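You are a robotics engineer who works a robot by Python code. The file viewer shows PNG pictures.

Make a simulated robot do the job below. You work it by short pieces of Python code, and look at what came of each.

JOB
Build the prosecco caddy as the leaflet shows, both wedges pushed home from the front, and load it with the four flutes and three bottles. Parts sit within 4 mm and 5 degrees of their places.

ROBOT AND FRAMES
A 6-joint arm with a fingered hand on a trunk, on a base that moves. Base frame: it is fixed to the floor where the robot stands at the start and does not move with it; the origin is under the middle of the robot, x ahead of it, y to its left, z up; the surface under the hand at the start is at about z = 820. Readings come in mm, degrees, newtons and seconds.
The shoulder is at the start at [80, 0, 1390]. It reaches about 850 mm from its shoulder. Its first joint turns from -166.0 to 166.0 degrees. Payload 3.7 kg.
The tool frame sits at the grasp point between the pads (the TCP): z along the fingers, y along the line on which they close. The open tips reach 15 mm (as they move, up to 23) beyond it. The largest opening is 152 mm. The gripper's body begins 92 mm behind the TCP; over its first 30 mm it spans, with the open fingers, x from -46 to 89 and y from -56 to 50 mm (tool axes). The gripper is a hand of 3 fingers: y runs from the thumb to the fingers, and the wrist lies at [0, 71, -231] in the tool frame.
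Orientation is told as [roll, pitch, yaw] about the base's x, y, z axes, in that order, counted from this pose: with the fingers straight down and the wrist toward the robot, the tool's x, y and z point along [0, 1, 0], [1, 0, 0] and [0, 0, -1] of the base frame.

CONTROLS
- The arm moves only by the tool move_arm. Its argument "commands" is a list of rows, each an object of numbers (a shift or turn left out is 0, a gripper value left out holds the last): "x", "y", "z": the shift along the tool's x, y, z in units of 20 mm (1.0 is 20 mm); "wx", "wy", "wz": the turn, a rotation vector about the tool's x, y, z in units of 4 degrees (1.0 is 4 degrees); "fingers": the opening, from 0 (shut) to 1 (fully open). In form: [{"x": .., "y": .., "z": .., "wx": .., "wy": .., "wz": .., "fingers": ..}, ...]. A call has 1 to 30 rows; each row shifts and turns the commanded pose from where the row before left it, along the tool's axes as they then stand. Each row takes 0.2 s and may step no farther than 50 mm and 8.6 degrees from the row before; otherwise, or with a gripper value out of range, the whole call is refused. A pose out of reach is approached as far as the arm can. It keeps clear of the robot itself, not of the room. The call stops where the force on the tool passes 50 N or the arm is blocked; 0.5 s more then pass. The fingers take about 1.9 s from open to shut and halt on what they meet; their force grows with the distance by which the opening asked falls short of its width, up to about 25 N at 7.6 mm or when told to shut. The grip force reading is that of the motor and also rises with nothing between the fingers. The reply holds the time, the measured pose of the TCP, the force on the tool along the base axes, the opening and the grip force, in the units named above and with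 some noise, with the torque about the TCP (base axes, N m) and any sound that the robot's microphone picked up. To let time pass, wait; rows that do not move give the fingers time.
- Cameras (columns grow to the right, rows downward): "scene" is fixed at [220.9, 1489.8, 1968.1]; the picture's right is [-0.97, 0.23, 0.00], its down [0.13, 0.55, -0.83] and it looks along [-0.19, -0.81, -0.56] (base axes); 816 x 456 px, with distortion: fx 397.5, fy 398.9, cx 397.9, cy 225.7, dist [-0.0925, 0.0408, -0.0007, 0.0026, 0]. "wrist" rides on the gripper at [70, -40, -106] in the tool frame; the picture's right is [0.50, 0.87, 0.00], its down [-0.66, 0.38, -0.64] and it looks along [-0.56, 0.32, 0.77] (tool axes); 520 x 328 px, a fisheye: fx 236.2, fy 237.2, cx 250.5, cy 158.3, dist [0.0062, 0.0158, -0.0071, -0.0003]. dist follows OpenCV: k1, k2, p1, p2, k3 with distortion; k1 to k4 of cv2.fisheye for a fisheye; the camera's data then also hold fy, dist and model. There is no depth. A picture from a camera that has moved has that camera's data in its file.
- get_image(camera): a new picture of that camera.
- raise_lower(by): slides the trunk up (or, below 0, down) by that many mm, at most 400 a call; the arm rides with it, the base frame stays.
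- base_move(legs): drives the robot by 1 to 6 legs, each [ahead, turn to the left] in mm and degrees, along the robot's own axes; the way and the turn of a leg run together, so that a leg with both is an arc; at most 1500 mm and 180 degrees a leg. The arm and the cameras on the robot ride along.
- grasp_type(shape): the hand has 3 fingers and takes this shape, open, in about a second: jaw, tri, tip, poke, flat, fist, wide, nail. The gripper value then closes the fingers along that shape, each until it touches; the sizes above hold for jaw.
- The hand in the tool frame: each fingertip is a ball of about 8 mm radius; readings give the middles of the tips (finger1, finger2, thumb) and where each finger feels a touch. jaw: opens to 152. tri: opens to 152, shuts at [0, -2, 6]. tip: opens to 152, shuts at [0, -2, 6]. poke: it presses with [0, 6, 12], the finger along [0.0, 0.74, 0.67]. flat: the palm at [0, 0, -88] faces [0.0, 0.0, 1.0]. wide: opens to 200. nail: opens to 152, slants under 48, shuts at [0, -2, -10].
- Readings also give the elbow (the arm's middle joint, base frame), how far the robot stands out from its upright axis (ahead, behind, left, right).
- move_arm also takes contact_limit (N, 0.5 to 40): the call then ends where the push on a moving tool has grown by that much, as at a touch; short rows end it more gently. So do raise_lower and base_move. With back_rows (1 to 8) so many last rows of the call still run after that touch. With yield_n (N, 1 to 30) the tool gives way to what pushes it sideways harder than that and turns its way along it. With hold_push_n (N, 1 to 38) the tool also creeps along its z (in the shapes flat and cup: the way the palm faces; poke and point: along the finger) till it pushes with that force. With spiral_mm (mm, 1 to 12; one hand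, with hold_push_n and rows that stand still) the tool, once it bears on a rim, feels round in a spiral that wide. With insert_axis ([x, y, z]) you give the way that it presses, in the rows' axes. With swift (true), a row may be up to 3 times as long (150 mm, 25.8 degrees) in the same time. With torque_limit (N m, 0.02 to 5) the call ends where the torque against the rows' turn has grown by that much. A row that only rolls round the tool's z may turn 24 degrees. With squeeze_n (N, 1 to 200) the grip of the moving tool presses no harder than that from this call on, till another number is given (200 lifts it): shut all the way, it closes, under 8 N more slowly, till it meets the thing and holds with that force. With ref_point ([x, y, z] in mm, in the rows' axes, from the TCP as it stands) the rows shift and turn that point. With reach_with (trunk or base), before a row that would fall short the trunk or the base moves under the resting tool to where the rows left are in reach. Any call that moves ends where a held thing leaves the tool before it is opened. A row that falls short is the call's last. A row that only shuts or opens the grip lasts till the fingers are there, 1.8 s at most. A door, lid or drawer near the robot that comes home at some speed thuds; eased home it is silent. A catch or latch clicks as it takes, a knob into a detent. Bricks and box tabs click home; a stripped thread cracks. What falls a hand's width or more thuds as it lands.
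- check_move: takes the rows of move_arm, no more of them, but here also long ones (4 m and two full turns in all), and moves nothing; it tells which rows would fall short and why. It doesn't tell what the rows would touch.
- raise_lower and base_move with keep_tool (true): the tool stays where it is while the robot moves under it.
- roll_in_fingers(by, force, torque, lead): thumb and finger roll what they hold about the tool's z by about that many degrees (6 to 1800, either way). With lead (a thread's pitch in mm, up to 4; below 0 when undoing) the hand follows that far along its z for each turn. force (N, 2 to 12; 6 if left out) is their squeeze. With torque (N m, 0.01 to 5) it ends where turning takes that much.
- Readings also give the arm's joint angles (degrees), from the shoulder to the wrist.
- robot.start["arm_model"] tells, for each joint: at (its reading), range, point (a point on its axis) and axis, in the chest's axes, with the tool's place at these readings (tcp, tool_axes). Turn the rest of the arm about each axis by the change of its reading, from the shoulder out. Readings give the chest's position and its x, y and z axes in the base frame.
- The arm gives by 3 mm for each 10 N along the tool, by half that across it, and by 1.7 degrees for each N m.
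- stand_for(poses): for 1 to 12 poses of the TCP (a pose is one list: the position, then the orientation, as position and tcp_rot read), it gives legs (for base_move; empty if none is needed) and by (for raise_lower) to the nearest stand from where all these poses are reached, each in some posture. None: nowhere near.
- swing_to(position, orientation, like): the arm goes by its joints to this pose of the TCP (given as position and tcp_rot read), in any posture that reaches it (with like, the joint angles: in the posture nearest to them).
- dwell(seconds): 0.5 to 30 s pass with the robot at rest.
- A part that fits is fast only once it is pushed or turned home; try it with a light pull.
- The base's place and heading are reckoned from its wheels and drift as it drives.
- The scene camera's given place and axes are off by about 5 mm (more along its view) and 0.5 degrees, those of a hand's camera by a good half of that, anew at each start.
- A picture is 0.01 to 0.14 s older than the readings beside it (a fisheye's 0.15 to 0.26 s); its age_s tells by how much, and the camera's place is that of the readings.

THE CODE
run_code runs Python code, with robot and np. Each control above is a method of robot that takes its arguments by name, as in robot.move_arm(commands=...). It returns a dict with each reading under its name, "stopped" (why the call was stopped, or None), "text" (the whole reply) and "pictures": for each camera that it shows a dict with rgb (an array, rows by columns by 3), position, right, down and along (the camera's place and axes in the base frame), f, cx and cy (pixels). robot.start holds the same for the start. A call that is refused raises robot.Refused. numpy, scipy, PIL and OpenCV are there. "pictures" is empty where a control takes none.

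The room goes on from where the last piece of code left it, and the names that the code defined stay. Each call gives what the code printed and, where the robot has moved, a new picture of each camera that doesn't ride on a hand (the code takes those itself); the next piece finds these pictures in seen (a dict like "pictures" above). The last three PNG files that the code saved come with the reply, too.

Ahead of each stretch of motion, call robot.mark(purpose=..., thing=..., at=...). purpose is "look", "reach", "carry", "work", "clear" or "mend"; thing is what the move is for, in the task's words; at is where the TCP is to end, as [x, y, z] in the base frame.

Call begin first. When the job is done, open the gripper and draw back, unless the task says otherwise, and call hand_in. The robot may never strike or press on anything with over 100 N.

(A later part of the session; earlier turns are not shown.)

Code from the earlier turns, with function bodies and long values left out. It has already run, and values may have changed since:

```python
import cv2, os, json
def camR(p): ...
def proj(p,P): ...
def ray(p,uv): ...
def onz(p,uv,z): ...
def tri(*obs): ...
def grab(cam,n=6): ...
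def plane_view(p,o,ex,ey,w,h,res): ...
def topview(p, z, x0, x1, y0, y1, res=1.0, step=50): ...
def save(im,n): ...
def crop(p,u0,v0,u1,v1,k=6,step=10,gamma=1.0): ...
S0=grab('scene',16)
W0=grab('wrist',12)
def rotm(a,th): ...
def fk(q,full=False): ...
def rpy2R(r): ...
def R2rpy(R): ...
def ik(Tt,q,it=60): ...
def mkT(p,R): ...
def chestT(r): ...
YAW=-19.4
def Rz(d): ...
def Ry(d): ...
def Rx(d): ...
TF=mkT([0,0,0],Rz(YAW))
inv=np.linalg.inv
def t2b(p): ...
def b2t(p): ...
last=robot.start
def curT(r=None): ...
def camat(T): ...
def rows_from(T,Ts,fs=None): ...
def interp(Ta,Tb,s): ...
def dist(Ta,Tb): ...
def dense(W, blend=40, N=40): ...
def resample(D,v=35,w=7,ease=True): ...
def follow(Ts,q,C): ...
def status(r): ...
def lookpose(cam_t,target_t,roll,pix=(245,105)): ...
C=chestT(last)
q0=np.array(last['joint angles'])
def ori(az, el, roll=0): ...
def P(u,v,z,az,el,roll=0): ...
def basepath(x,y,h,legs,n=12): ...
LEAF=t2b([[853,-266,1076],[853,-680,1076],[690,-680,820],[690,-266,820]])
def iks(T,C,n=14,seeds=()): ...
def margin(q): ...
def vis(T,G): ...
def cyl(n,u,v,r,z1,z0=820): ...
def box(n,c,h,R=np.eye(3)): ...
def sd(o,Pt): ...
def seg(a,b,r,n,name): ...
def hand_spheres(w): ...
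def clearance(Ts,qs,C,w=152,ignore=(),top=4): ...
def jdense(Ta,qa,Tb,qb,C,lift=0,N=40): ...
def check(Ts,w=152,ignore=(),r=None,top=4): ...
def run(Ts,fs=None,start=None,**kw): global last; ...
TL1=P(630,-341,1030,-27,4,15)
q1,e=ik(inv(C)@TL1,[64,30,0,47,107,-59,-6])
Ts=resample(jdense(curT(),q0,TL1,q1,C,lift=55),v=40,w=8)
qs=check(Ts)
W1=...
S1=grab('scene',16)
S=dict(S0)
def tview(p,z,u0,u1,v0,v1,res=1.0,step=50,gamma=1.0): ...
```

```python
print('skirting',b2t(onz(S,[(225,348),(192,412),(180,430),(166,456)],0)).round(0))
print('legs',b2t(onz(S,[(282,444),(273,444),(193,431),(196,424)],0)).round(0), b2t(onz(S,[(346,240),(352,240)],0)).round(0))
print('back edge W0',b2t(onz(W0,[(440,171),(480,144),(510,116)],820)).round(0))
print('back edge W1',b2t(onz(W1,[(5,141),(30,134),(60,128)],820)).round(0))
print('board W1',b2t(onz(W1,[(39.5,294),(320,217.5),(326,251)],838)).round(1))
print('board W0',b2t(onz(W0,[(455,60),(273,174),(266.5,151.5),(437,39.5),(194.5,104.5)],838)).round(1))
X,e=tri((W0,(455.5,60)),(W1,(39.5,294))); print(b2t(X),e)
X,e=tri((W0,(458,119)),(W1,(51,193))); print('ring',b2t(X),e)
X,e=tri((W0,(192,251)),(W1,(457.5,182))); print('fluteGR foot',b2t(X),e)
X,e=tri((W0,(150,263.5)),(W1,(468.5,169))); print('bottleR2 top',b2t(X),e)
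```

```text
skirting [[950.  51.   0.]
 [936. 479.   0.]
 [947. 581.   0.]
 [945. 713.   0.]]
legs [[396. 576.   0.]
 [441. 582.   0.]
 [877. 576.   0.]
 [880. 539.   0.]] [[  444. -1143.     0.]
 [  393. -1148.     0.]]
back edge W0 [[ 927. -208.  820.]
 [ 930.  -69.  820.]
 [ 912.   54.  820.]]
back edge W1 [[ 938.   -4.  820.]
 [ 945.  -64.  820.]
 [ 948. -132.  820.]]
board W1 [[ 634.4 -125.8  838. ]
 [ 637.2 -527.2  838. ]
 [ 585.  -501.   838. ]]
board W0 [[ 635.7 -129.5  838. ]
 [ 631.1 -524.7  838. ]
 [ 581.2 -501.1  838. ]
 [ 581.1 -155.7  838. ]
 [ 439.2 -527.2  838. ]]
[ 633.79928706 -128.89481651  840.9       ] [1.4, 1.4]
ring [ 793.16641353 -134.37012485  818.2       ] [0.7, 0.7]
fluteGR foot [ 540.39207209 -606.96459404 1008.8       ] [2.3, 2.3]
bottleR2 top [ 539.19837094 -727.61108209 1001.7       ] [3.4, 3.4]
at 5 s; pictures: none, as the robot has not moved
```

```python
box('wall',[995,-400,1200],[50,1500,1200]); box('board',[536,-327,830],[99,200,11])
cyl('fluteGR',541,-608,36,1010); cyl('bottleR2',539,-728,25,1008)
cyl('fluteGL',461,99,36,1010); cyl('bottleL',560,114,25,1008); cyl('fluteP1',481,300,36,1010); cyl('fluteP2',466,428,36,1010)
cyl('pot',740,35,95,940); cyl('colander',705,415,112,925); box('colhandle',[655,290,905],[15,45,15])
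TA=P(575,-8,1065,-90,90)
C=chestT(last); q0=np.array(last['joint angles'])
for s_ in iks(TA,C): print(s_.round(0),margin(s_).round(0))
qa=min(iks(TA,C),key=lambda s:np.abs(s-q0).max())
Ts=resample(jdense(curT(),q0,TA,qa,C,lift=20),v=40,w=8); qs=check(Ts)
print([b2t(T[:3,3]).round(0).tolist() for T in Ts[::3]])
Cn=C.copy(); Cn[0,3]+=235; Tn=TA.copy(); Tn[0,3]+=235
for s in (0.3,0.6,1):
    Cs=C.copy(); Cs[0,3]+=235*s; Tn=TA.copy(); Tn[0,3]+=235*s
    print(clearance([Tn],[qa],Cs))
print(proj(camat(Tn),t2b([[860,60,845],[860,200,845],[860,340,845],[865,455,830]])).round(0))
for T in (P(860,200,835,-90,90),P(583,-155,965,0,0)):
    for s_ in iks(T,Cn): print(s_.round(0),margin(s_).round(0),clearance([T],[s_],Cn,40))
```

```text
Traceback (most recent call last):
  File "code13", line 9, in <module>
    qa=min(iks(TA,C),key=lambda s:np.abs(s-q0).max())
ValueError: min() iterable argument is empty
at 5 s; pictures: none, as the robot has not moved
```

```python
def CT(u,v,h,z=1389): return TF@mkT([u,v,z],Rz(h))
for u,v,h,z in [(222,78,19.4,1360),(225,0,0,1340),(225,-30,-10,1330),(250,-40,-20,1340),(260,-40,0,1360),(280,-40,0,1360)]:
    Cn=CT(u,v,h,z); print('stand',u,v,h,z)
    for n,T in (('look',P(790,90,1050,-90,90)),('pre',P(860,200,950,-90,90)),('grasp',P(860,200,835,-90,90)),('place',P(583,-155,965,0,0))):
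        for s_ in iks(T,Cn,n=16): print('  ',n,s_.round(0),margin(s_).round(0),clearance([T],[s_],Cn,60,top=3,ignore=('table',)))
```

```text
stand 222 78 19.4 1360
   pre [   8.   40.    0.   72.   -7.  -72. -169.] 3.0 [('wall', (17, 'thumbbase', 0)), ('bottleL', (55, 'upper', 0)), ('pot', (59, 'fingerbase', 0))]
   grasp [   8.   39.    0.   47.  -10.  -47. -165.] 7.0 [('wall', (17, 'thumbbase', 0)), ('bottleL', (33, 'elbow', 0)), ('pot', (42, 'fingerbase', 0))]
stand 225 0 0 1340
   pre [ -22.   45.    0.   65.  -15.  -73. -158.] 14.0 [('wall', (17, 'thumbbase', 0)), ('bottleL', (57, 'upper', 0)), ('pot', (59, 'fingerbase', 0))]
   grasp [ -22.   45.    0.   40.  -19.  -49. -150.] 15.0 [('wall', (17, 'thumbbase', 0)), ('bottleL', (33, 'elbow', 0)), ('pot', (42, 'fingerbase', 0))]
   grasp [-22.  45.   0.  40. 161.  49.  30.] 3.0 [('wall', (17, 'thumbbase', 0)), ('bottleL', (33, 'elbow', 0)), ('pot', (42, 'fingerbase', 0))]
stand 225 -30 -10 1330
   look [ -28.   41.    0.  102.  -12. -104. -169.] 3.0 [('bottleL', (46, 'upper', 0)), ('fluteGL', (50, 'upper', 0)), ('wall', (87, 'thumbbase', 0))]
   pre [ -37.   50.    0.   58.  -18.  -71. -153.] 19.0 [('wall', (17, 'thumbbase', 0)), ('pot', (59, 'fingerbase', 0)), ('bottleL', (70, 'upper', 0))]
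   grasp [ -37.   53.    0.   25.  -24.  -44. -141.] 0.0 [('wall', (17, 'thumbbase', 0)), ('pot', (42, 'fingerbase', 0)), ('bottleL', (54, 'elbow', 0))]
   grasp [-37.  53.   0.  25. 156.  44.  39.] 0.0 [('wall', (17, 'thumbbase', 0)), ('pot', (42, 'fingerbase', 0)), ('bottleL', (54, 'elbow', 0))]
stand 250 -40 -20 1340
   look [ -42.   38.    0.  105.  -14. -104. -167.] 5.0 [('bottleL', (52, 'upper', 0)), ('fluteGL', (57, 'upper', 0)), ('wall', (87, 'thumbbase', 0))]
   pre [ -50.   48.    0.   60.  -20.  -72. -150.] 22.0 [('wall', (17, 'thumbbase', 0)), ('pot', (59, 'fingerbase', 0)), ('bottleL', (71, 'upper', 0))]
   grasp [-50.  50.   0.  29. 154.  46.  43.] 4.0 [('wall', (17, 'thumbbase', 0)), ('pot', (42, 'fingerbase', 0)), ('bottleL', (53, 'elbow', 0))]
   grasp [ -50.   50.    0.   29.  -26.  -46. -137.] 4.0 [('wall', (17, 'thumbbase', 0)), ('pot', (42, 'fingerbase', 0)), ('bottleL', (53, 'elbow', 0))]
stand 260 -40 0 1360
   look [ -19.   33.    0.  110.  -12. -104. -168.] 4.0 [('bottleL', (46, 'upper', 0)), ('fluteGL', (52, 'upper', 0)), ('wall', (87, 'thumbbase', 0))]
   pre [ -28.   41.    0.   68.  -18.  -74. -153.] 19.0 [('wall', (17, 'thumbbase', 0)), ('pot', (59, 'fingerbase', 0)), ('bottleL', (61, 'upper', 0))]
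   grasp [ -28.   42.    0.   42.  -23.  -50. -142.] 17.0 [('wall', (17, 'thumbbase', 0)), ('bottleL', (38, 'elbow', 0)), ('pot', (42, 'fingerbase', 0))]
   grasp [-28.  42.   0.  42. 157.  50.  38.] 5.0 [('wall', (17, 'thumbbase', 0)), ('bottleL', (38, 'elbow', 0)), ('pot', (42, 'fingerbase', 0))]
stand 280 -40 0 1360
   look [ -20.   31.    0.  115.  -13. -107. -168.] 4.0 [('bottleL', (39, 'upper', 0)), ('fluteGL', (51, 'upper', 0)), ('wall', (87, 'thumbbase', 0))]
   pre [ -29.   38.    0.   75.  -19.  -77. -153.] 19.0 [('wall', (17, 'thumbbase', 0)), ('bottleL', (47, 'upper', 0)), ('pot', (59, 'fingerbase', 0))]
   grasp [-29.  36.   0.  52. 157.  55.  37.] 0.0 [('wall', (17, 'thumbbase', 0)), ('bottleL', (27, 'elbow', 0)), ('pot', (42, 'fingerbase', 0))]
   grasp [ -29.   36.    0.   52.  -23.  -55. -143.] 27.0 [('wall', (17, 'thumbbase', 0)), ('bottleL', (27, 'elbow', 0)), ('pot', (42, 'fingerbase', 0))]
at 5 s; pictures: none, as the robot has not moved
```

```python
C=chestT(last); q0=np.array(last['joint angles']); x0,y0,h0=last['robot x, y, heading']
legs=[(228,-29.4)]
bp=basepath(C[0,3],C[1,3],h0,legs); print(b2t([*bp[-1][:2],0]),bp[-1][2]-YAW)
q=q0
for i,(x,y,h) in enumerate(bp):
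    Cn=mkT([x,y,1389],Rz(h)); q,e=ik(inv(Cn)@curT(),q)
    if i%3==2: print(q.round(0),round(e,1),clearance([curT()],[q],Cn,top=3))
fake=dict(last); fake['chest position']=Cn[:3,3]; fake['chest axes']=Cn[:3,:3].T; fake['joint angles']=q
for par in [(820,110,1020,-100,90),(820,110,1020,-100,80),(810,120,1030,-105,90),(830,120,1020,-95,90)]:
    TA=P(*par); qa,e=ik(inv(Cn)@TA,[-22,45,0,85,-15,-83,-158]); print(par,qa.round(0),round(e,1))
    Ts=resample(jdense(curT(),q,TA,qa,Cn,lift=70),v=40,w=8); qs=check(Ts,r=fake)
    ok,m=vis(TA,t2b([[860,60,845],[860,130,845],[860,200,845],[860,340,845],[865,455,830]])); print(ok,m.round(0).tolist())
print([b2t(T[:3,3]).round(0).tolist() for T in Ts[::3]])
```

```text
[223.98324111  17.99151554   0.        ] -9.999999999999996
[ 64.  22.   0.  63. 100. -64.   5.] 0.0 [('board', (99, 'finger', 0)), ('leaflet', (119, 'finger', 0)), ('table', (120, 'finger', 0))]
[ 63.  15.   0.  74.  97. -70.  11.] 0.0 [('board', (99, 'finger', 0)), ('leaflet', (119, 'finger', 0)), ('table', (120, 'finger', 0))]
[ 63.   8.   0.  83.  96. -77.  14.] 0.0 [('board', (99, 'finger', 0)), ('leaflet', (119, 'finger', 0)), ('table', (120, 'finger', 0))]
[ 63.   2.   0.  91.  96. -85.  17.] 0.0 [('board', (99, 'finger', 0)), ('fluteGL', (113, 'upper', 0)), ('leaflet', (119, 'finger', 0))]
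(820, 110, 1020, -100, 90) [ -25.   36.    0.   89.  -16.  -87. -160.] 0.0
rows 36 ikerr 0.0 margin 12.0 maxdq 6.0 qend [ -25.   36.    0.   89.  -16.  -87. -160.] [('wall', (33, 'thumbbase', 35)), ('leaflet', (48, 'finger', 11)), ('pot', (49, 'finger', 31)), ('fluteGL', (69, 'upper', 35))]
[ True  True  True  True  True] [[232.0, 8.0], [213.0, 63.0], [200.0, 110.0], [183.0, 179.0], [174.0, 209.0]]
(820, 110, 1020, -100, 80) [ -29.   38.    0.   83.  -25.  -88. -161.] 0.0
rows 37 ikerr 0.0 margin 11.0 maxdq 6.0 qend [ -29.   38.    0.   83.  -25.  -88. -161.] [('wall', (32, 'thumbbase', 36)), ('leaflet', (32, 'finger', 11)), ('pot', (41, 'thumb', 25)), ('fluteGL', (76, 'upper', 31))]
[ True  True  True  True  True] [[219.0, 31.0], [202.0, 85.0], [189.0, 133.0], [173.0, 206.0], [165.0, 240.0]]
(810, 120, 1030, -105, 90) [ -27.   36.    0.   91.  -20.  -91. -155.] 0.0
rows 36 ikerr 0.0 margin 15.0 maxdq 6.0 qend [ -27.   36.    0.   91.  -20.  -91. -155.] [('leaflet', (44, 'finger', 11)), ('wall', (45, 'thumbbase', 35)), ('pot', (57, 'thumb', 25)), ('fluteGL', (68, 'upper', 32))]
[False  True  True  True  True] [[221.0, -0.0], [209.0, 54.0], [200.0, 102.0], [190.0, 173.0], [184.0, 206.0]]
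(830, 120, 1020, -95, 90) [ -25.   37.    0.   86.  -13.  -85. -163.] 0.0
rows 37 ikerr 0.0 margin 9.0 maxdq 6.0 qend [ -25.   37.    0.   86.  -13.  -85. -163.] [('wall', (22, 'thumbbase', 36)), ('leaflet', (48, 'finger', 11)), ('pot', (48, 'finger', 31)), ('fluteGL', (76, 'upper', 34))]
[ True  True  True  True  True] [[248.0, 3.0], [224.0, 56.0], [204.0, 103.0], [179.0, 172.0], [166.0, 202.0]]
[[636.0, -337.0, 1035.0], [684.0, -312.0, 1063.0], [733.0, -269.0, 1091.0], [774.0, -215.0, 1112.0], [804.0, -153.0, 1122.0], [823.0, -91.0, 1121.0], [831.0, -32.0, 1109.0], [831.0, 17.0, 1089.0], [827.0, 56.0, 1065.0], [823.0, 82.0, 1042.0], [822.0, 100.0, 1024.0], [825.0, 112.0, 1017.0], [830.0, 120.0, 1020.0]]
at 5 s; pictures: none, as the robot has not moved
```

```python
def jdense(Ta,qa,Tb,qb,C,lift=0,N=40,bulge=(0,0,0)):
    Ea=inv(C@fk(qa))@Ta; Eb=inv(C@fk(qb))@Tb; D=[]
    for s in np.linspace(0,1,N):
        T=C@fk(qa*(1-s)+qb*s)@interp(Ea,Eb,s); T[:3,3]+=(TF[:3,:3]@np.array(bulge,float)+[0,0,lift])*np.sin(np.pi*s); D.append(T)
    return D
TA=P(815,105,1025,-100,90)
robot.mark(purpose='reach',thing='post by the wall',at=TA[:3,3].round().tolist())
last=robot.base_move(legs=[[228,-29.4]],keep_tool=True); status(last); print(last['text'])
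C=chestT(last); q0=np.array(last['joint angles'])
qa,e=ik(inv(C)@TA,[-22,45,0,85,-15,-83,-158]); print(qa.round(0),e)
Ts=resample(jdense(curT(),q0,TA,qa,C,lift=70,bulge=(-35,0,0)),v=42,w=10); qs=check(Ts)
```

```text
stopped None | t 10.7 | tab [ 623.2 -346.4 1031.9] rpy [85.9, 14.9, -138.1] F(tab) [-0.6 -0.2 -0.9] w 151.8 g 0.1 q [63.5, 2.4, 0.0, 90.4, 96.2, -84.8, 16.3]
time_s: 10.7
position: [472.8, -533.7, 1031.9]
tcp_rot: [85.9, 14.9, -138.1]
wrist_force: [-0.6, 0.0, -0.9]
ft_torque: [0.0, 0.02, 0.02]
width: 151.8
grip_force: 0.1
shape: jaw
fingertips: [[72.6, 42.5, 5.7], [-72.4, 42.6, 6.5], [0.2, -84.1, 5.9]]
joint angles: [63.5, 2.4, 0.0, 90.4, 96.2, -84.8, 16.3]
elbow: [283.4, -149.6, 1051.0]
trunk travel left (down, up): [-750.0, 90.0]
robot x, y, heading: [215.4, -55.1, -29.9]
stands out: [502.0, 268.0, 304.0, 356.0]
chest position: [214.5, -58.0, 1390.2]
chest axes: [[0.8656, -0.5007, 0.0003], [0.5007, 0.8656, 0.0], [-0.0002, 0.0001, 1.0]]
[ -25.   35.    0.   90.  -15.  -88. -160.] 0.00024088989614958246
rows 29 ikerr 0.0 margin 12.0 maxdq 7.0 qend [ -25.   35.    0.   90.  -15.  -88. -160.] [('wall', (38, 'thumbbase', 28)), ('pot', (53, 'finger', 24)), ('fluteGL', (65, 'upper', 24)), ('bottleL', (74, 'upper', 28))]
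at 11 s; pictures: scene
```

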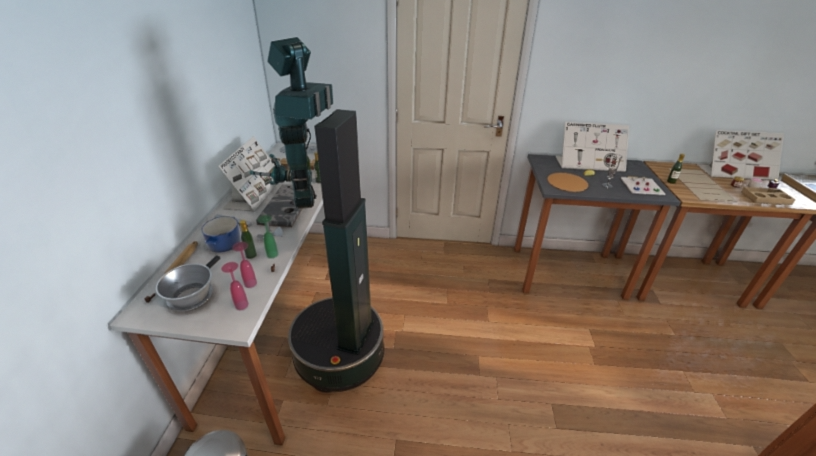

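```python
W2=grab('wrist',8)
def side(*ims):
    h=max(i.shape[0] for i in ims); return np.hstack([np.pad(i,((0,h-i.shape[0]),(0,4),(0,0))) for i in ims])
save(np.vstack([tview(W1,840,520,720,-560,-80,0.4,20),tview(W2,840,520,720,-560,-80,0.4,20)]),'a.png')
run(Ts,swift=True)
W3=grab('wrist',12)
save(cv2.resize(W3['rgb'],None,fx=3,fy=3,interpolation=cv2.INTER_CUBIC),'w.png')
save(tview(W3,845,700,980,0,520,0.35,20),'b.png')
```

```text
stopped None | t 17.5 | tab [ 815.6  104.4 1021.5] rpy [0.0, 0.0, 150.4] F(tab) [-0.2 -0.2  0.3] w 151.8 g 0.0 q [-25.1, 35.2, 0.0, 89.9, -15.5, -87.9, -160.0]
   joints allow a turn about the tool's z of [70.0, -10.0]
at 18 s; pictures: scene, a.png, w.png, b.png
```

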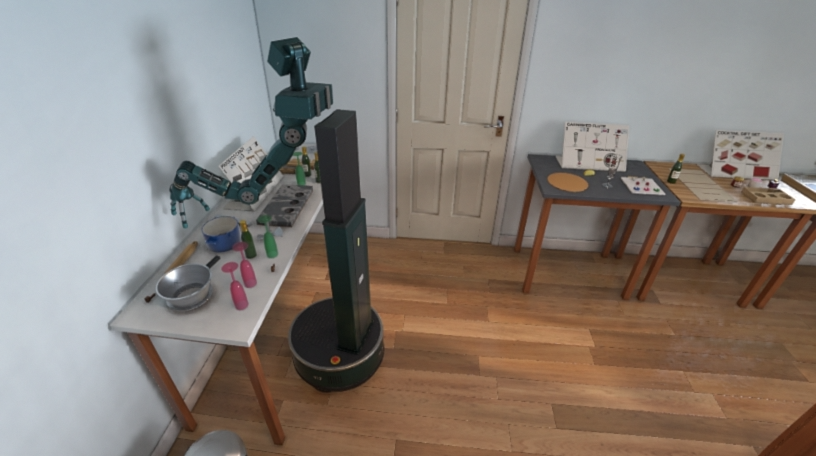

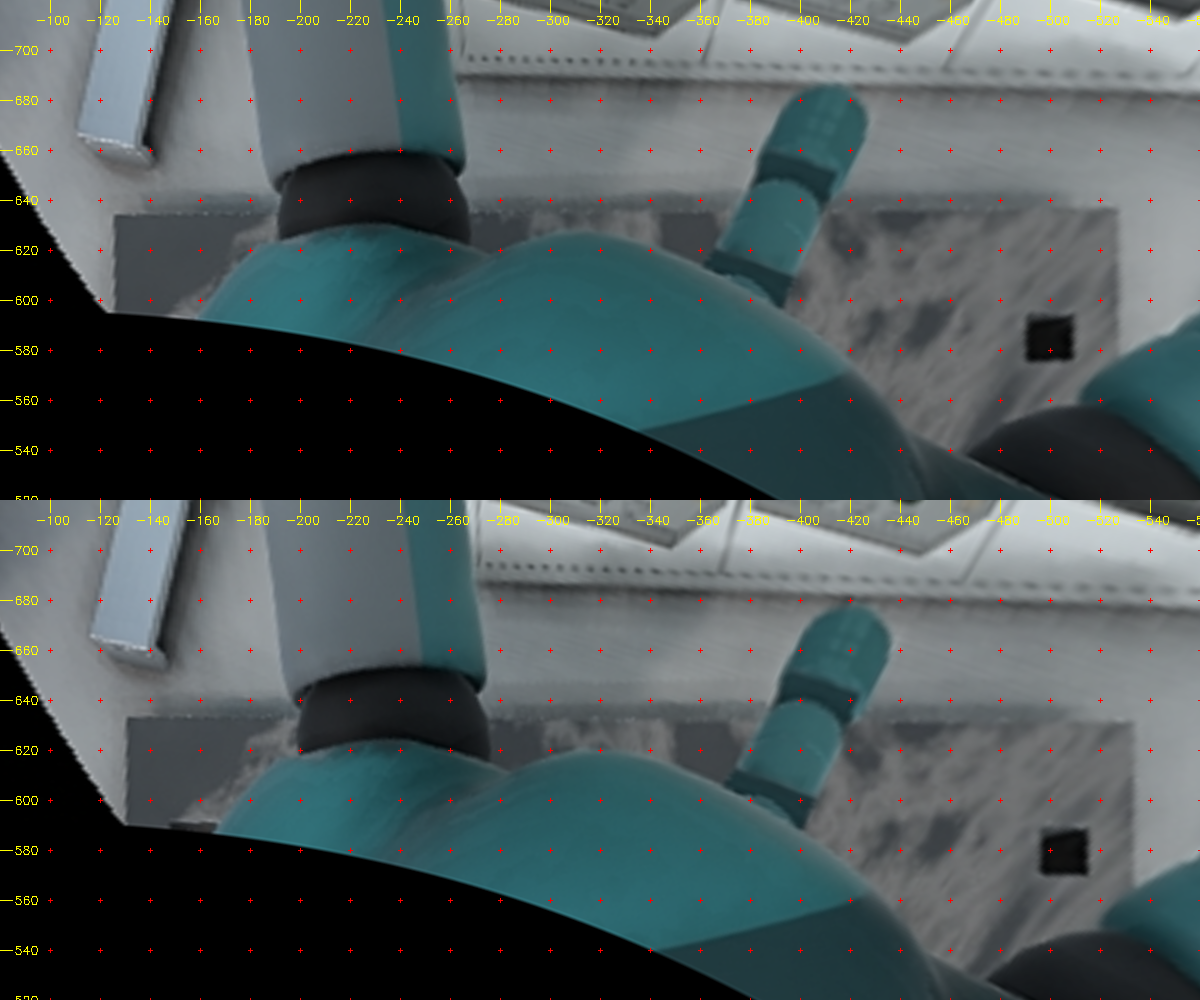

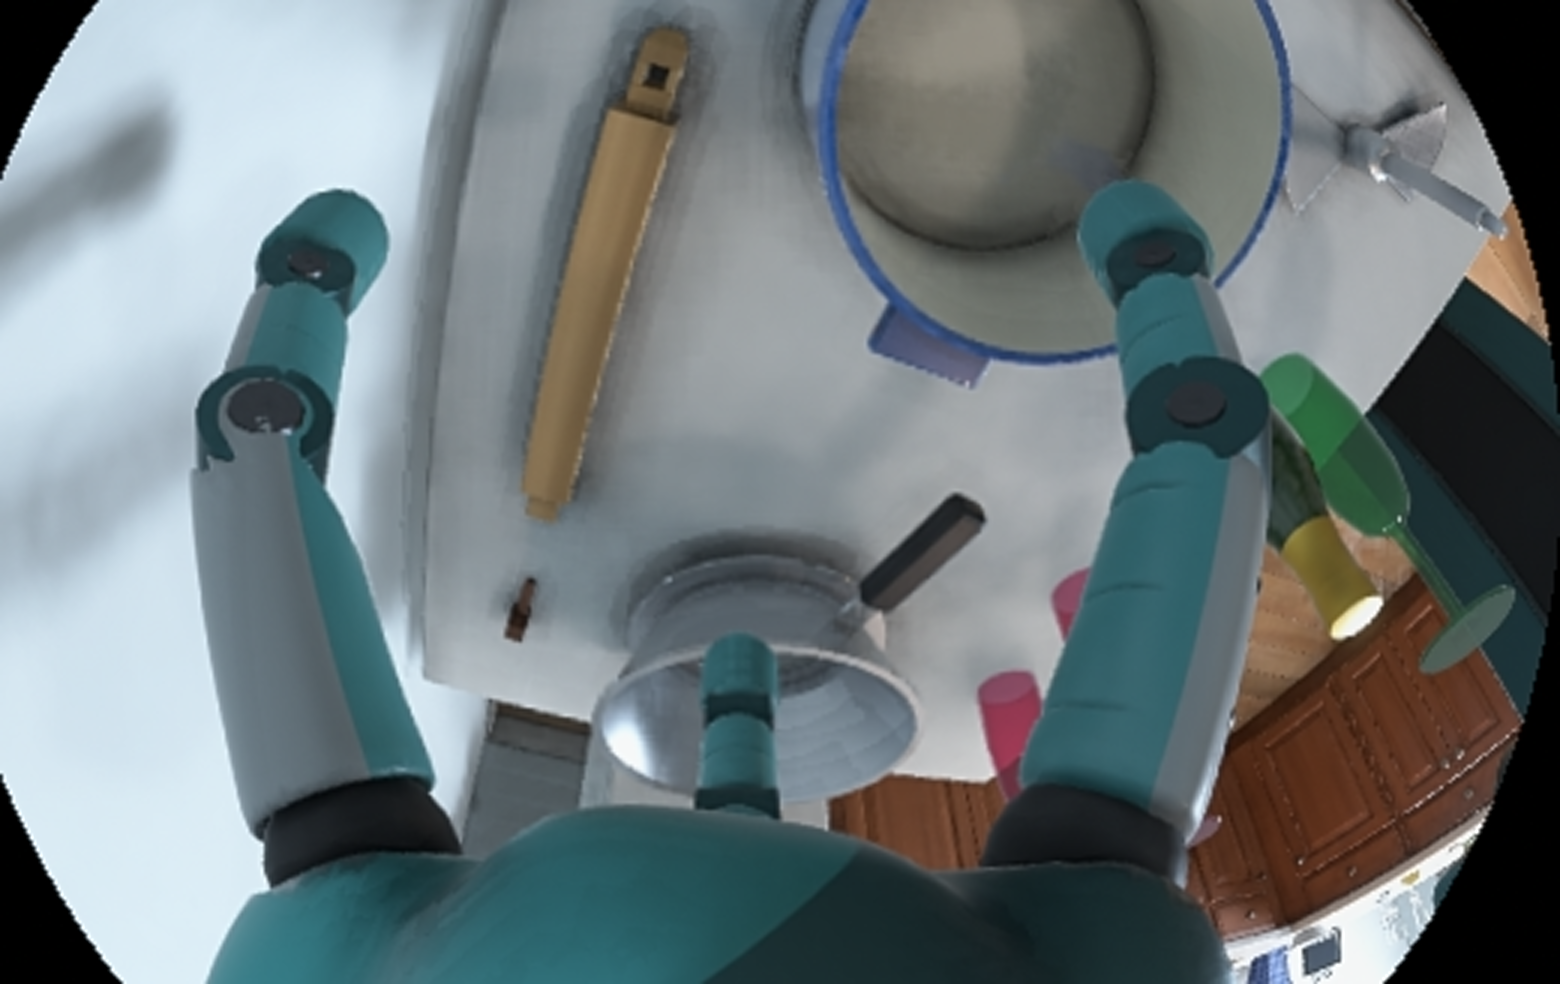

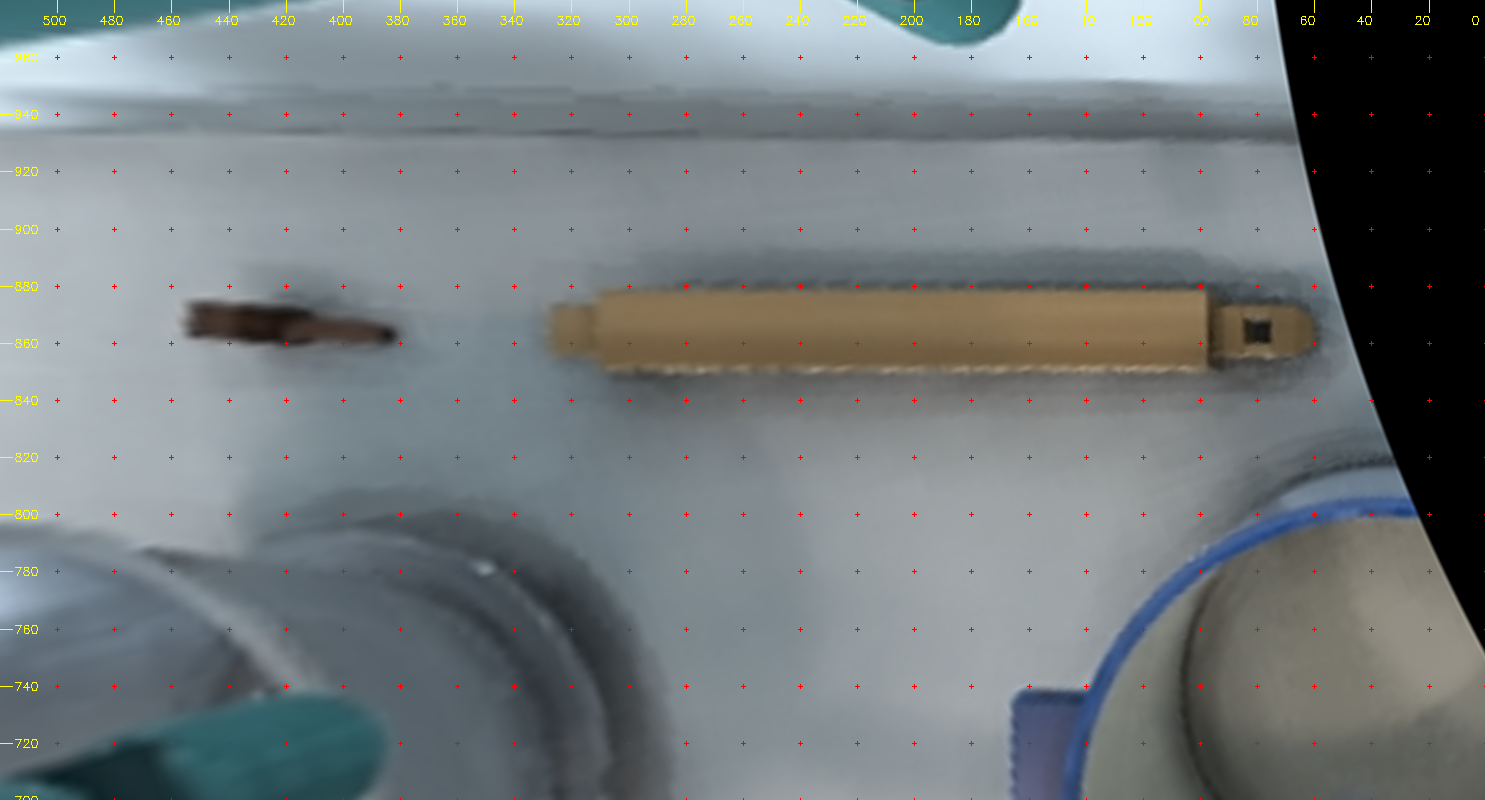

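```python
cyl('pot',733,28,88,945); box('pothandle',[715,128,925],[22,14,12]); cyl('colander',700,408,112,925)
TB=P(865,222,935,-90,90)
Ts=resample(dense([curT(),TB]),v=30); n=len(Ts)
fs=[1-0.62*min(1,(i+1)/(n-2)) for i in range(n)]
qs=check(Ts,w=[152*f for f in fs],top=5)
print(robot.check_move(commands=rows_from(curT(),Ts))['text'])
print(robot.check_move(commands=rows_from(curT(),Ts+[P(865,222,846,-90,90)]))['text'])
```

```text
rows 8 ikerr 0.0 margin 13.0 maxdq 9.0 qend [ -35.   48.    0.   45.  -18.  -57. -151.] [('wall', (13, 'thumbbase', 7)), ('pot', (31, 'finger', 2)), ('fluteGL', (69, 'upper', 0)), ('pothandle', (70, 'finger', 2)), ('bottleL', (73, 'upper', 0))]
every row is in reach
fingertips at the last pose, as now bent (base frame): [[825.0, -132.0, 930.0], [873.0, 6.0, 930.0], [968.0, -105.0, 930.0]]
would fall short: row 9 (row 9: the arm is stretched; short by 34.0 mm and 0.0 degrees; the last pose is in reach with the trunk moved by -150.0 mm; with reach_with the robot looks for a place from which the rows are in reach)
fingertips at the last pose, as now bent (base frame): [[825.0, -132.0, 841.0], [873.0, 6.0, 841.0], [968.0, -105.0, 841.0]]
at 18 s; pictures: scene
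```

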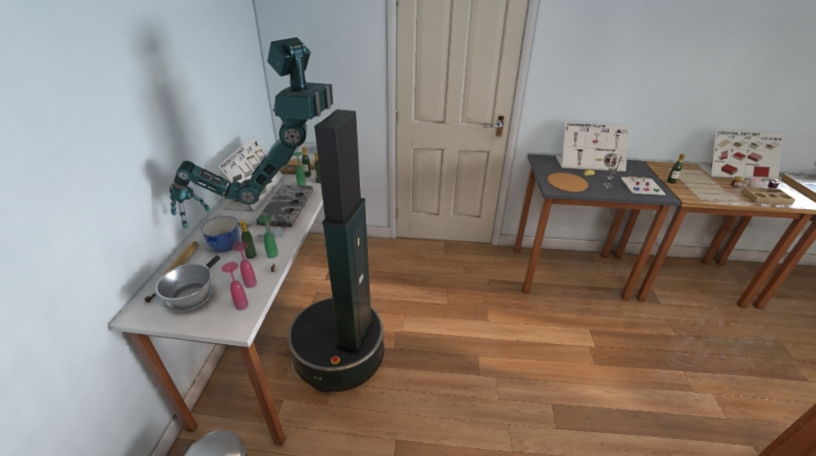

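```python
TB=P(864,220,935,-90,90)
Ts=resample(dense([curT(),TB]),v=24); n=len(Ts)
robot.mark(purpose='reach',thing='post by the wall',at=t2b([865,220,843]).round().tolist())
run(Ts,[0.38]*n); print(last['fingertips'],last['chest position'])
W4=grab('wrist',12)
save(cv2.resize(W4['rgb'],None,fx=3,fy=3,interpolation=cv2.INTER_CUBIC),'w.png')
save(tview(W4,845,780,980,100,520,0.3,20),'b.png')
save(crop(W3,160,130,215,225,12,5),'a.png')
```

```text
stopped None | t 19.8 | tab [863.9 220.4 934.9] rpy [0.2, -0.1, 160.5] F(tab) [0.7 0.2 0.3] w 57.3 g 0.0 q [-34.6, 47.7, 0.0, 45.7, -18.3, -57.4, -151.1]
   joints allow a turn about the tool's z of [30.0, -10.0]
[[28.9, 17.5, 5.1], [-29.7, 16.8, 4.3], [0.6, -36.9, 4.6]] [214.8, -58.1, 1390.2]
at 20 s; pictures: scene, w.png, b.png, a.png
```

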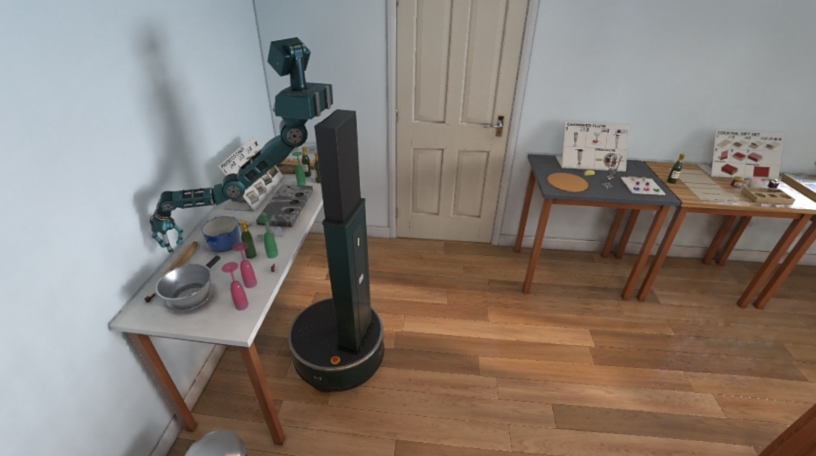

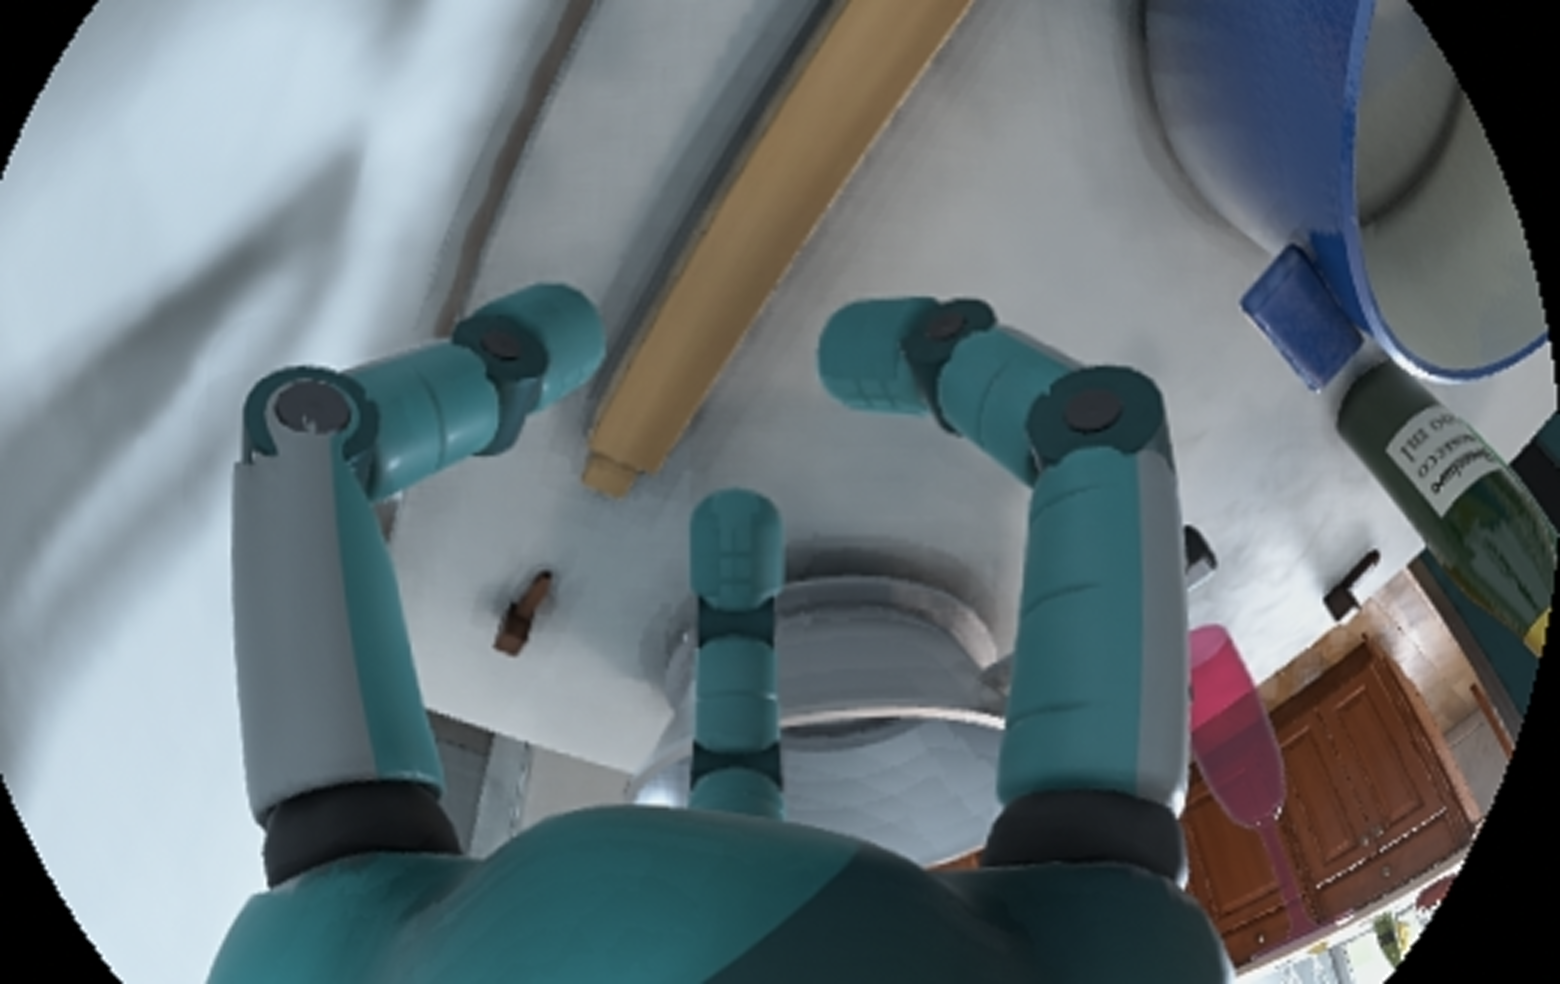

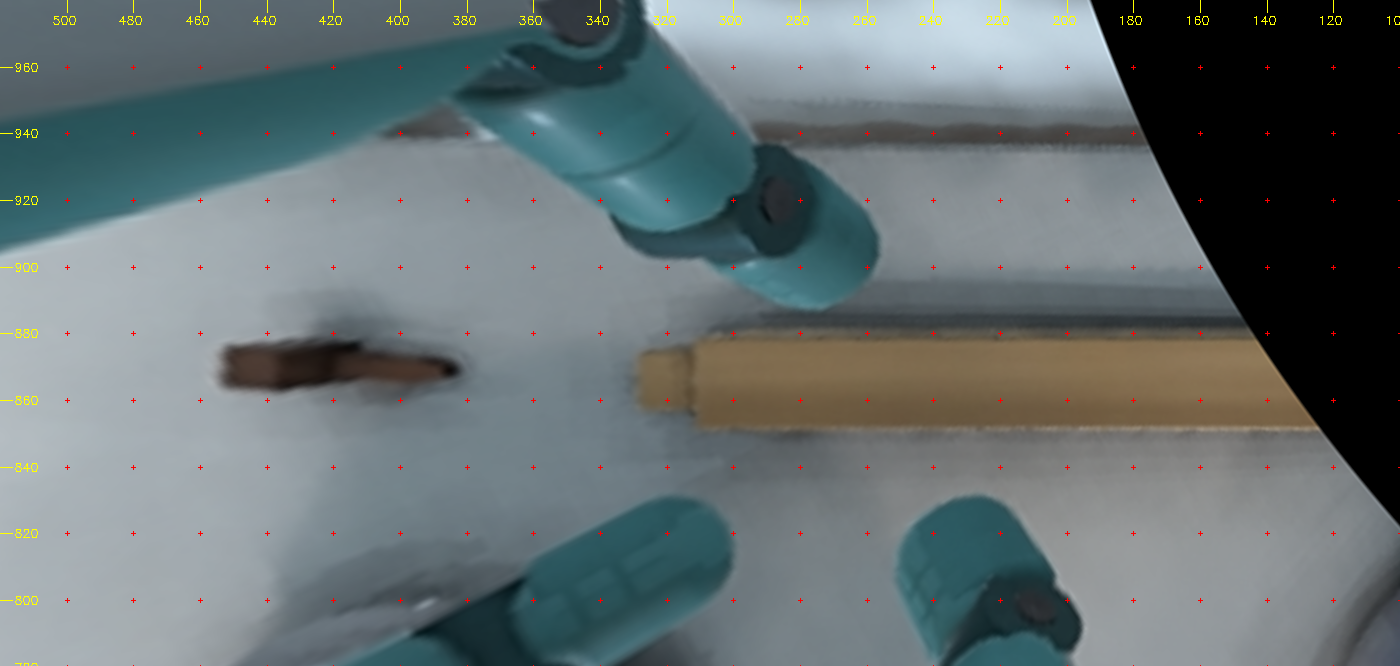

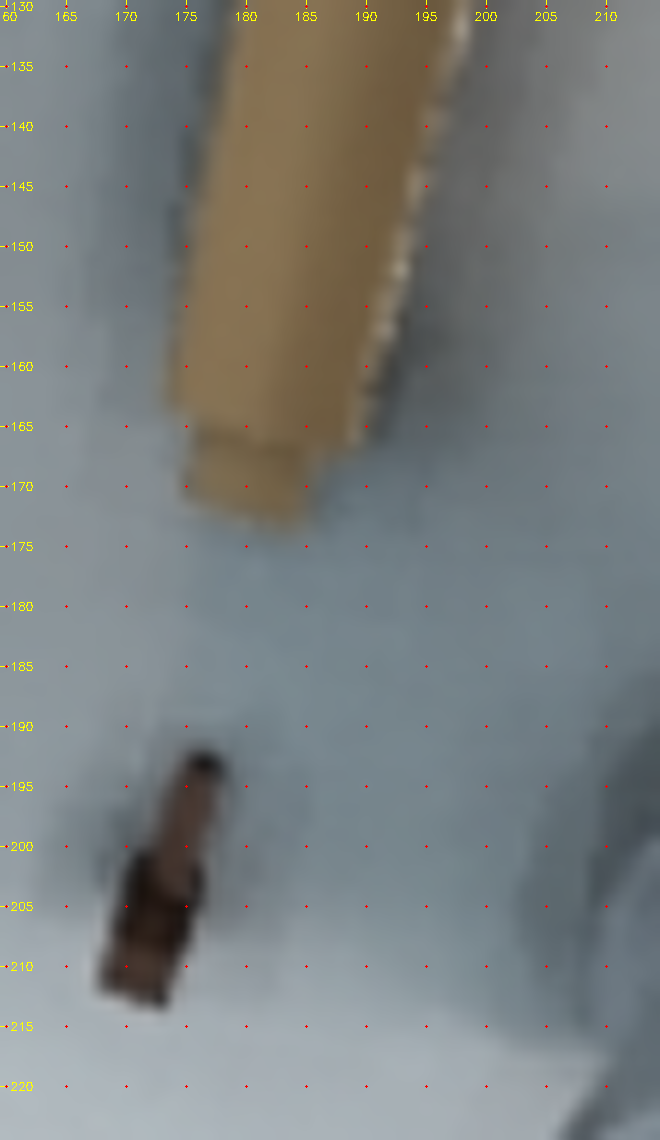

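```python
save(side(crop(W4,160,130,230,225,10,5),crop(W3,160,130,215,225,10,5)),'a.png')
for n,a,b in [('shoulder far',(173.3,163.3),(197.5,150.5)),('shoulder near',(189,167.3),(218.5,158.5)),('tenon near',(184.6,173.8),(208.5,166.3)),('wedge tip',(176.6,193),(181.7,192))]:
    X,e=tri((W3,a),(W4,b)); print(n,b2t(X).round(1),e)
```

```text
shoulder far [876.8 305.7 851.6] [1.6, 1.6]
shoulder near [850.6 311.7 843.8] [0.8, 0.8]
tenon near [855.6 327.7 845. ] [0.1, 0.1]
wedge tip [864.6 414.1 821.3] [0.5, 0.5]
at 20 s; pictures: a.png
```

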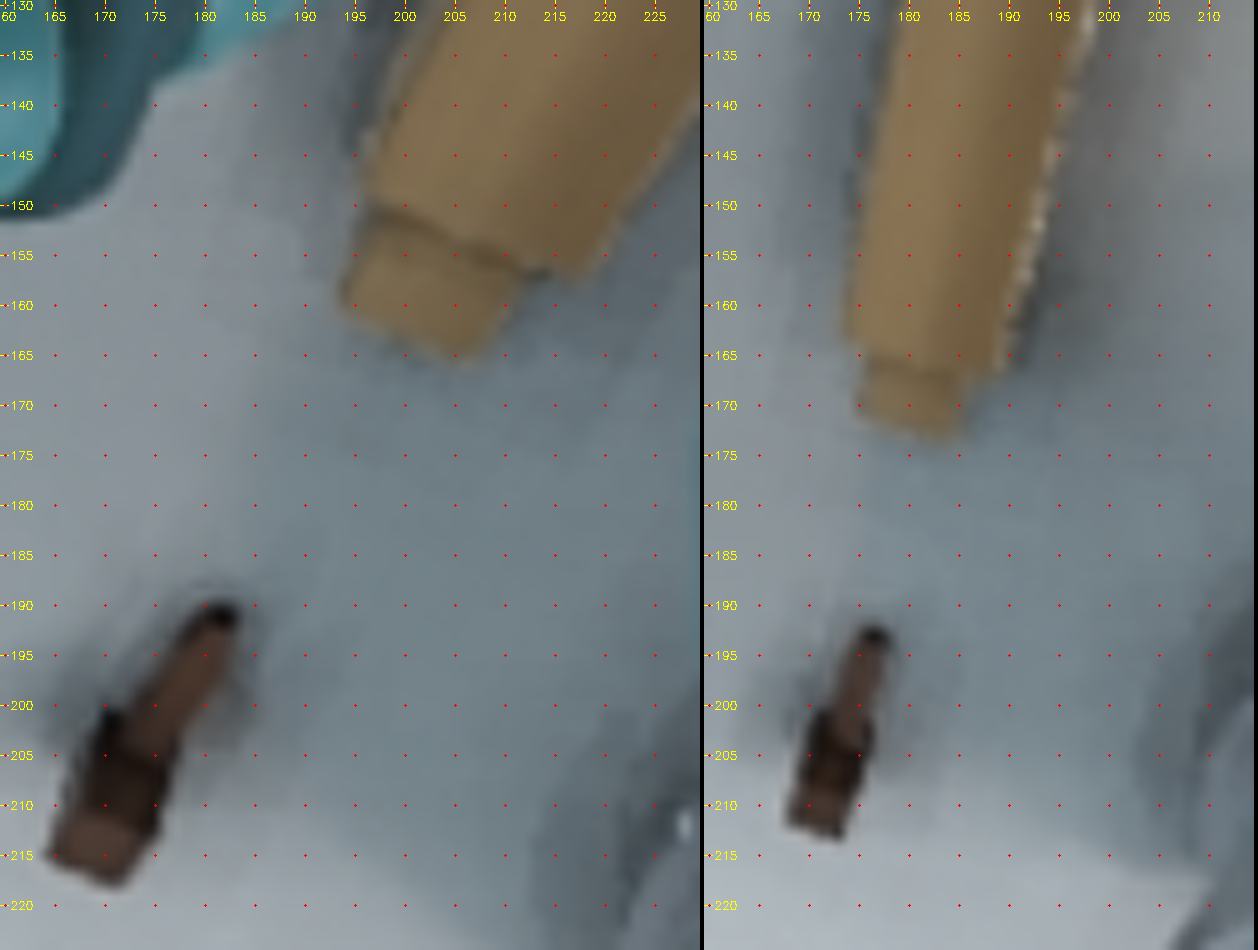

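```python
TB=P(855.5,220,905,-90,90)
run(resample(dense([curT(),TB]),v=20,ease=False))
last=robot.raise_lower(by=838-last['position'][2],contact_limit=10); status(last)
W5=grab('wrist',6)
save(cv2.resize(W5['rgb'],None,fx=3,fy=3,interpolation=cv2.INTER_CUBIC),'w.png')
print(last['text'])
```

```text
stopped None | t 20.6 | tab [855.3 219.9 905. ] rpy [-0.3, -0.2, 161.2] F(tab) [0.6 0.  0.4] w 57.4 g 0.1 q [-34.7, 45.7, 0.0, 43.1, -18.5, -52.8, -149.9]
   joints allow a turn about the tool's z of [20.0, -10.0]
stopped None | t 25.2 | tab [854.7 219.3 838.8] rpy [-0.3, -0.2, 161.2] F(tab) [-0.   0.1  0.1] w 57.4 g 0.1 q [-34.6, 46.0, 0.0, 42.1, -18.6, -52.0, -149.6]
time_s: 25.2
position: [879.0, -77.0, 838.8]
tcp_rot: [-0.3, -0.2, 161.2]
wrist_force: [0.0, 0.1, 0.1]
ft_torque: [-0.02, 0.03, -0.03]
width: 57.4
grip_force: 0.1
shape: jaw
fingertips: [[31.8, 17.5, 5.8], [-32.8, 18.2, 5.9], [-0.4, -37.3, 6.4]]
joint angles: [-34.6, 46.0, 0.0, 42.1, -18.6, -52.0, -149.6]
elbow: [553.9, -78.3, 1112.6]
trunk travel left (down, up): [-683.0, 157.0]
robot x, y, heading: [215.3, -55.1, -29.9]
stands out: [662.0, 268.0, 379.0, 304.0]
chest position: [214.5, -58.0, 1325.2]
chest axes: [[0.8661, -0.4999, 0.0], [0.4999, 0.8661, -0.0001], [0.0001, 0.0001, 1.0]]
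at 25 s; pictures: scene, w.png
```

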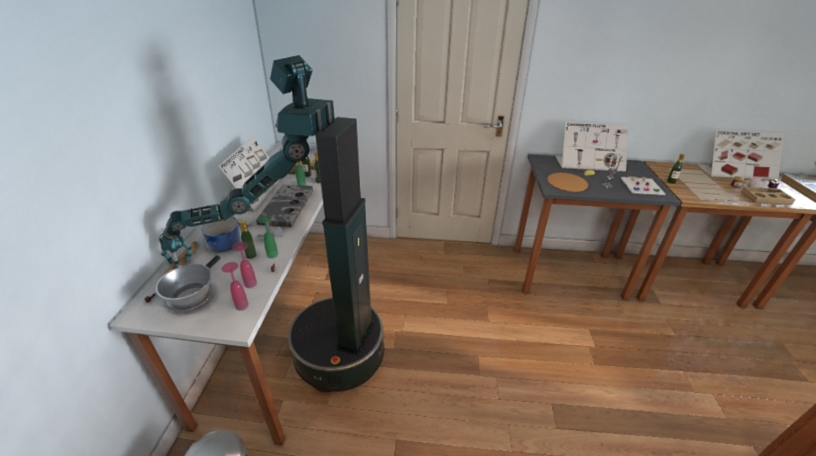

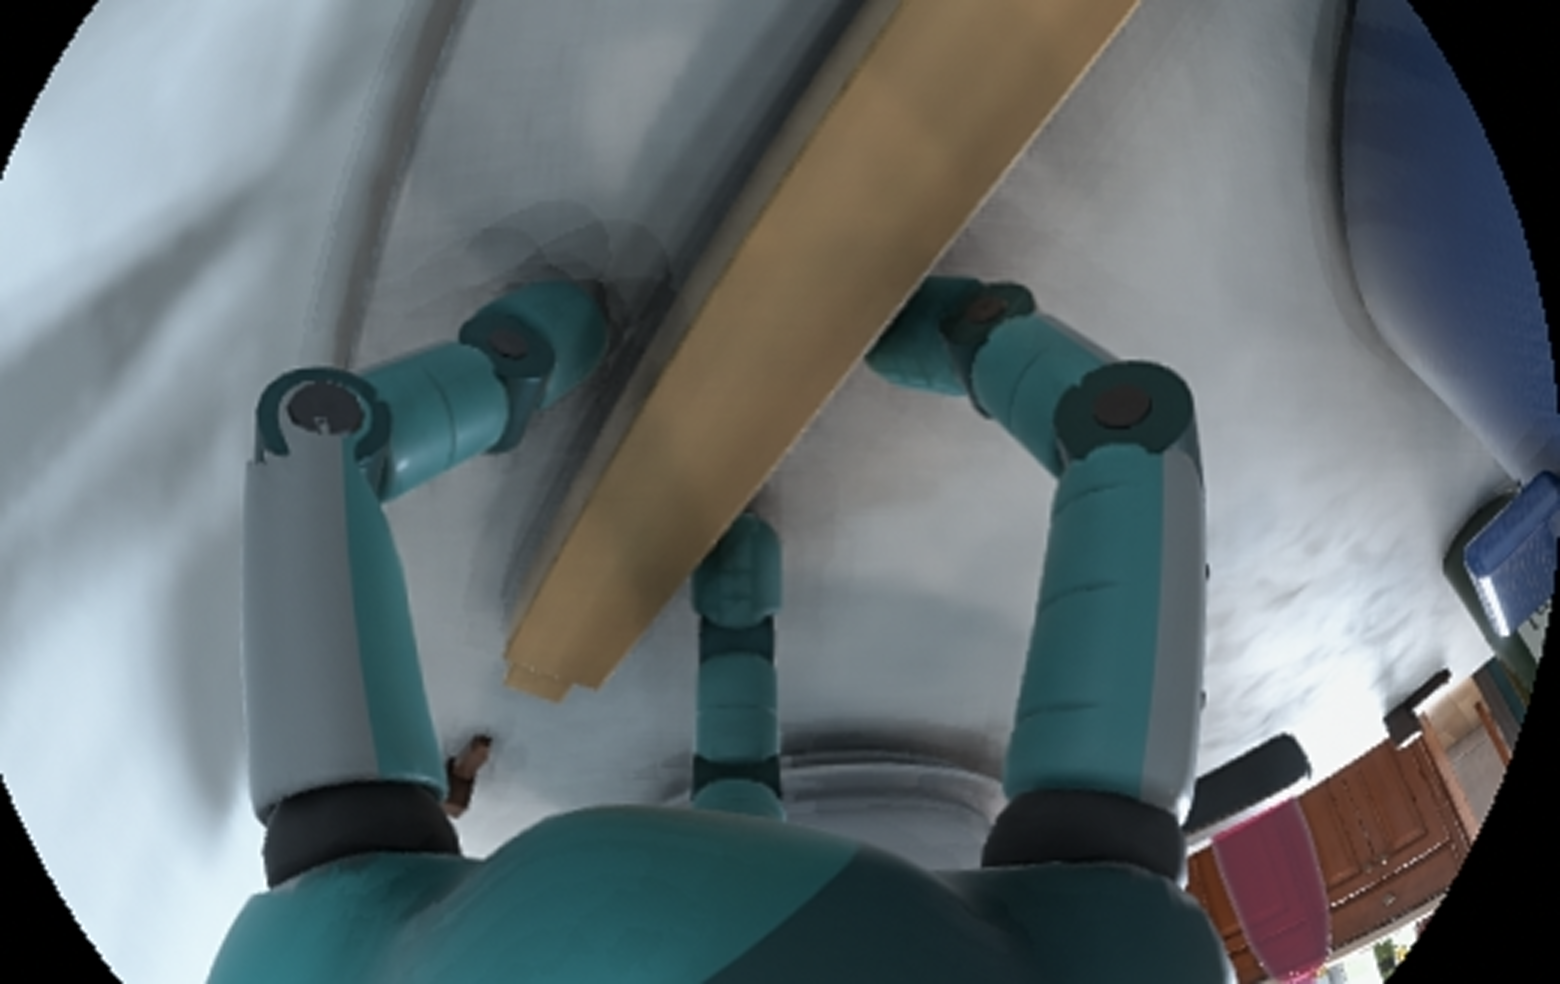

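```python
save(np.vstack([tview(W3,845,840,890,140,340,0.15,10),tview(W4,845,840,890,140,340,0.15,10),tview(W5,845,840,890,140,340,0.15,10)]),'a.png')
save(crop(W5,160,205,215,245,20,5),'b.png')
```

```text
at 25 s; pictures: a.png, b.png
```

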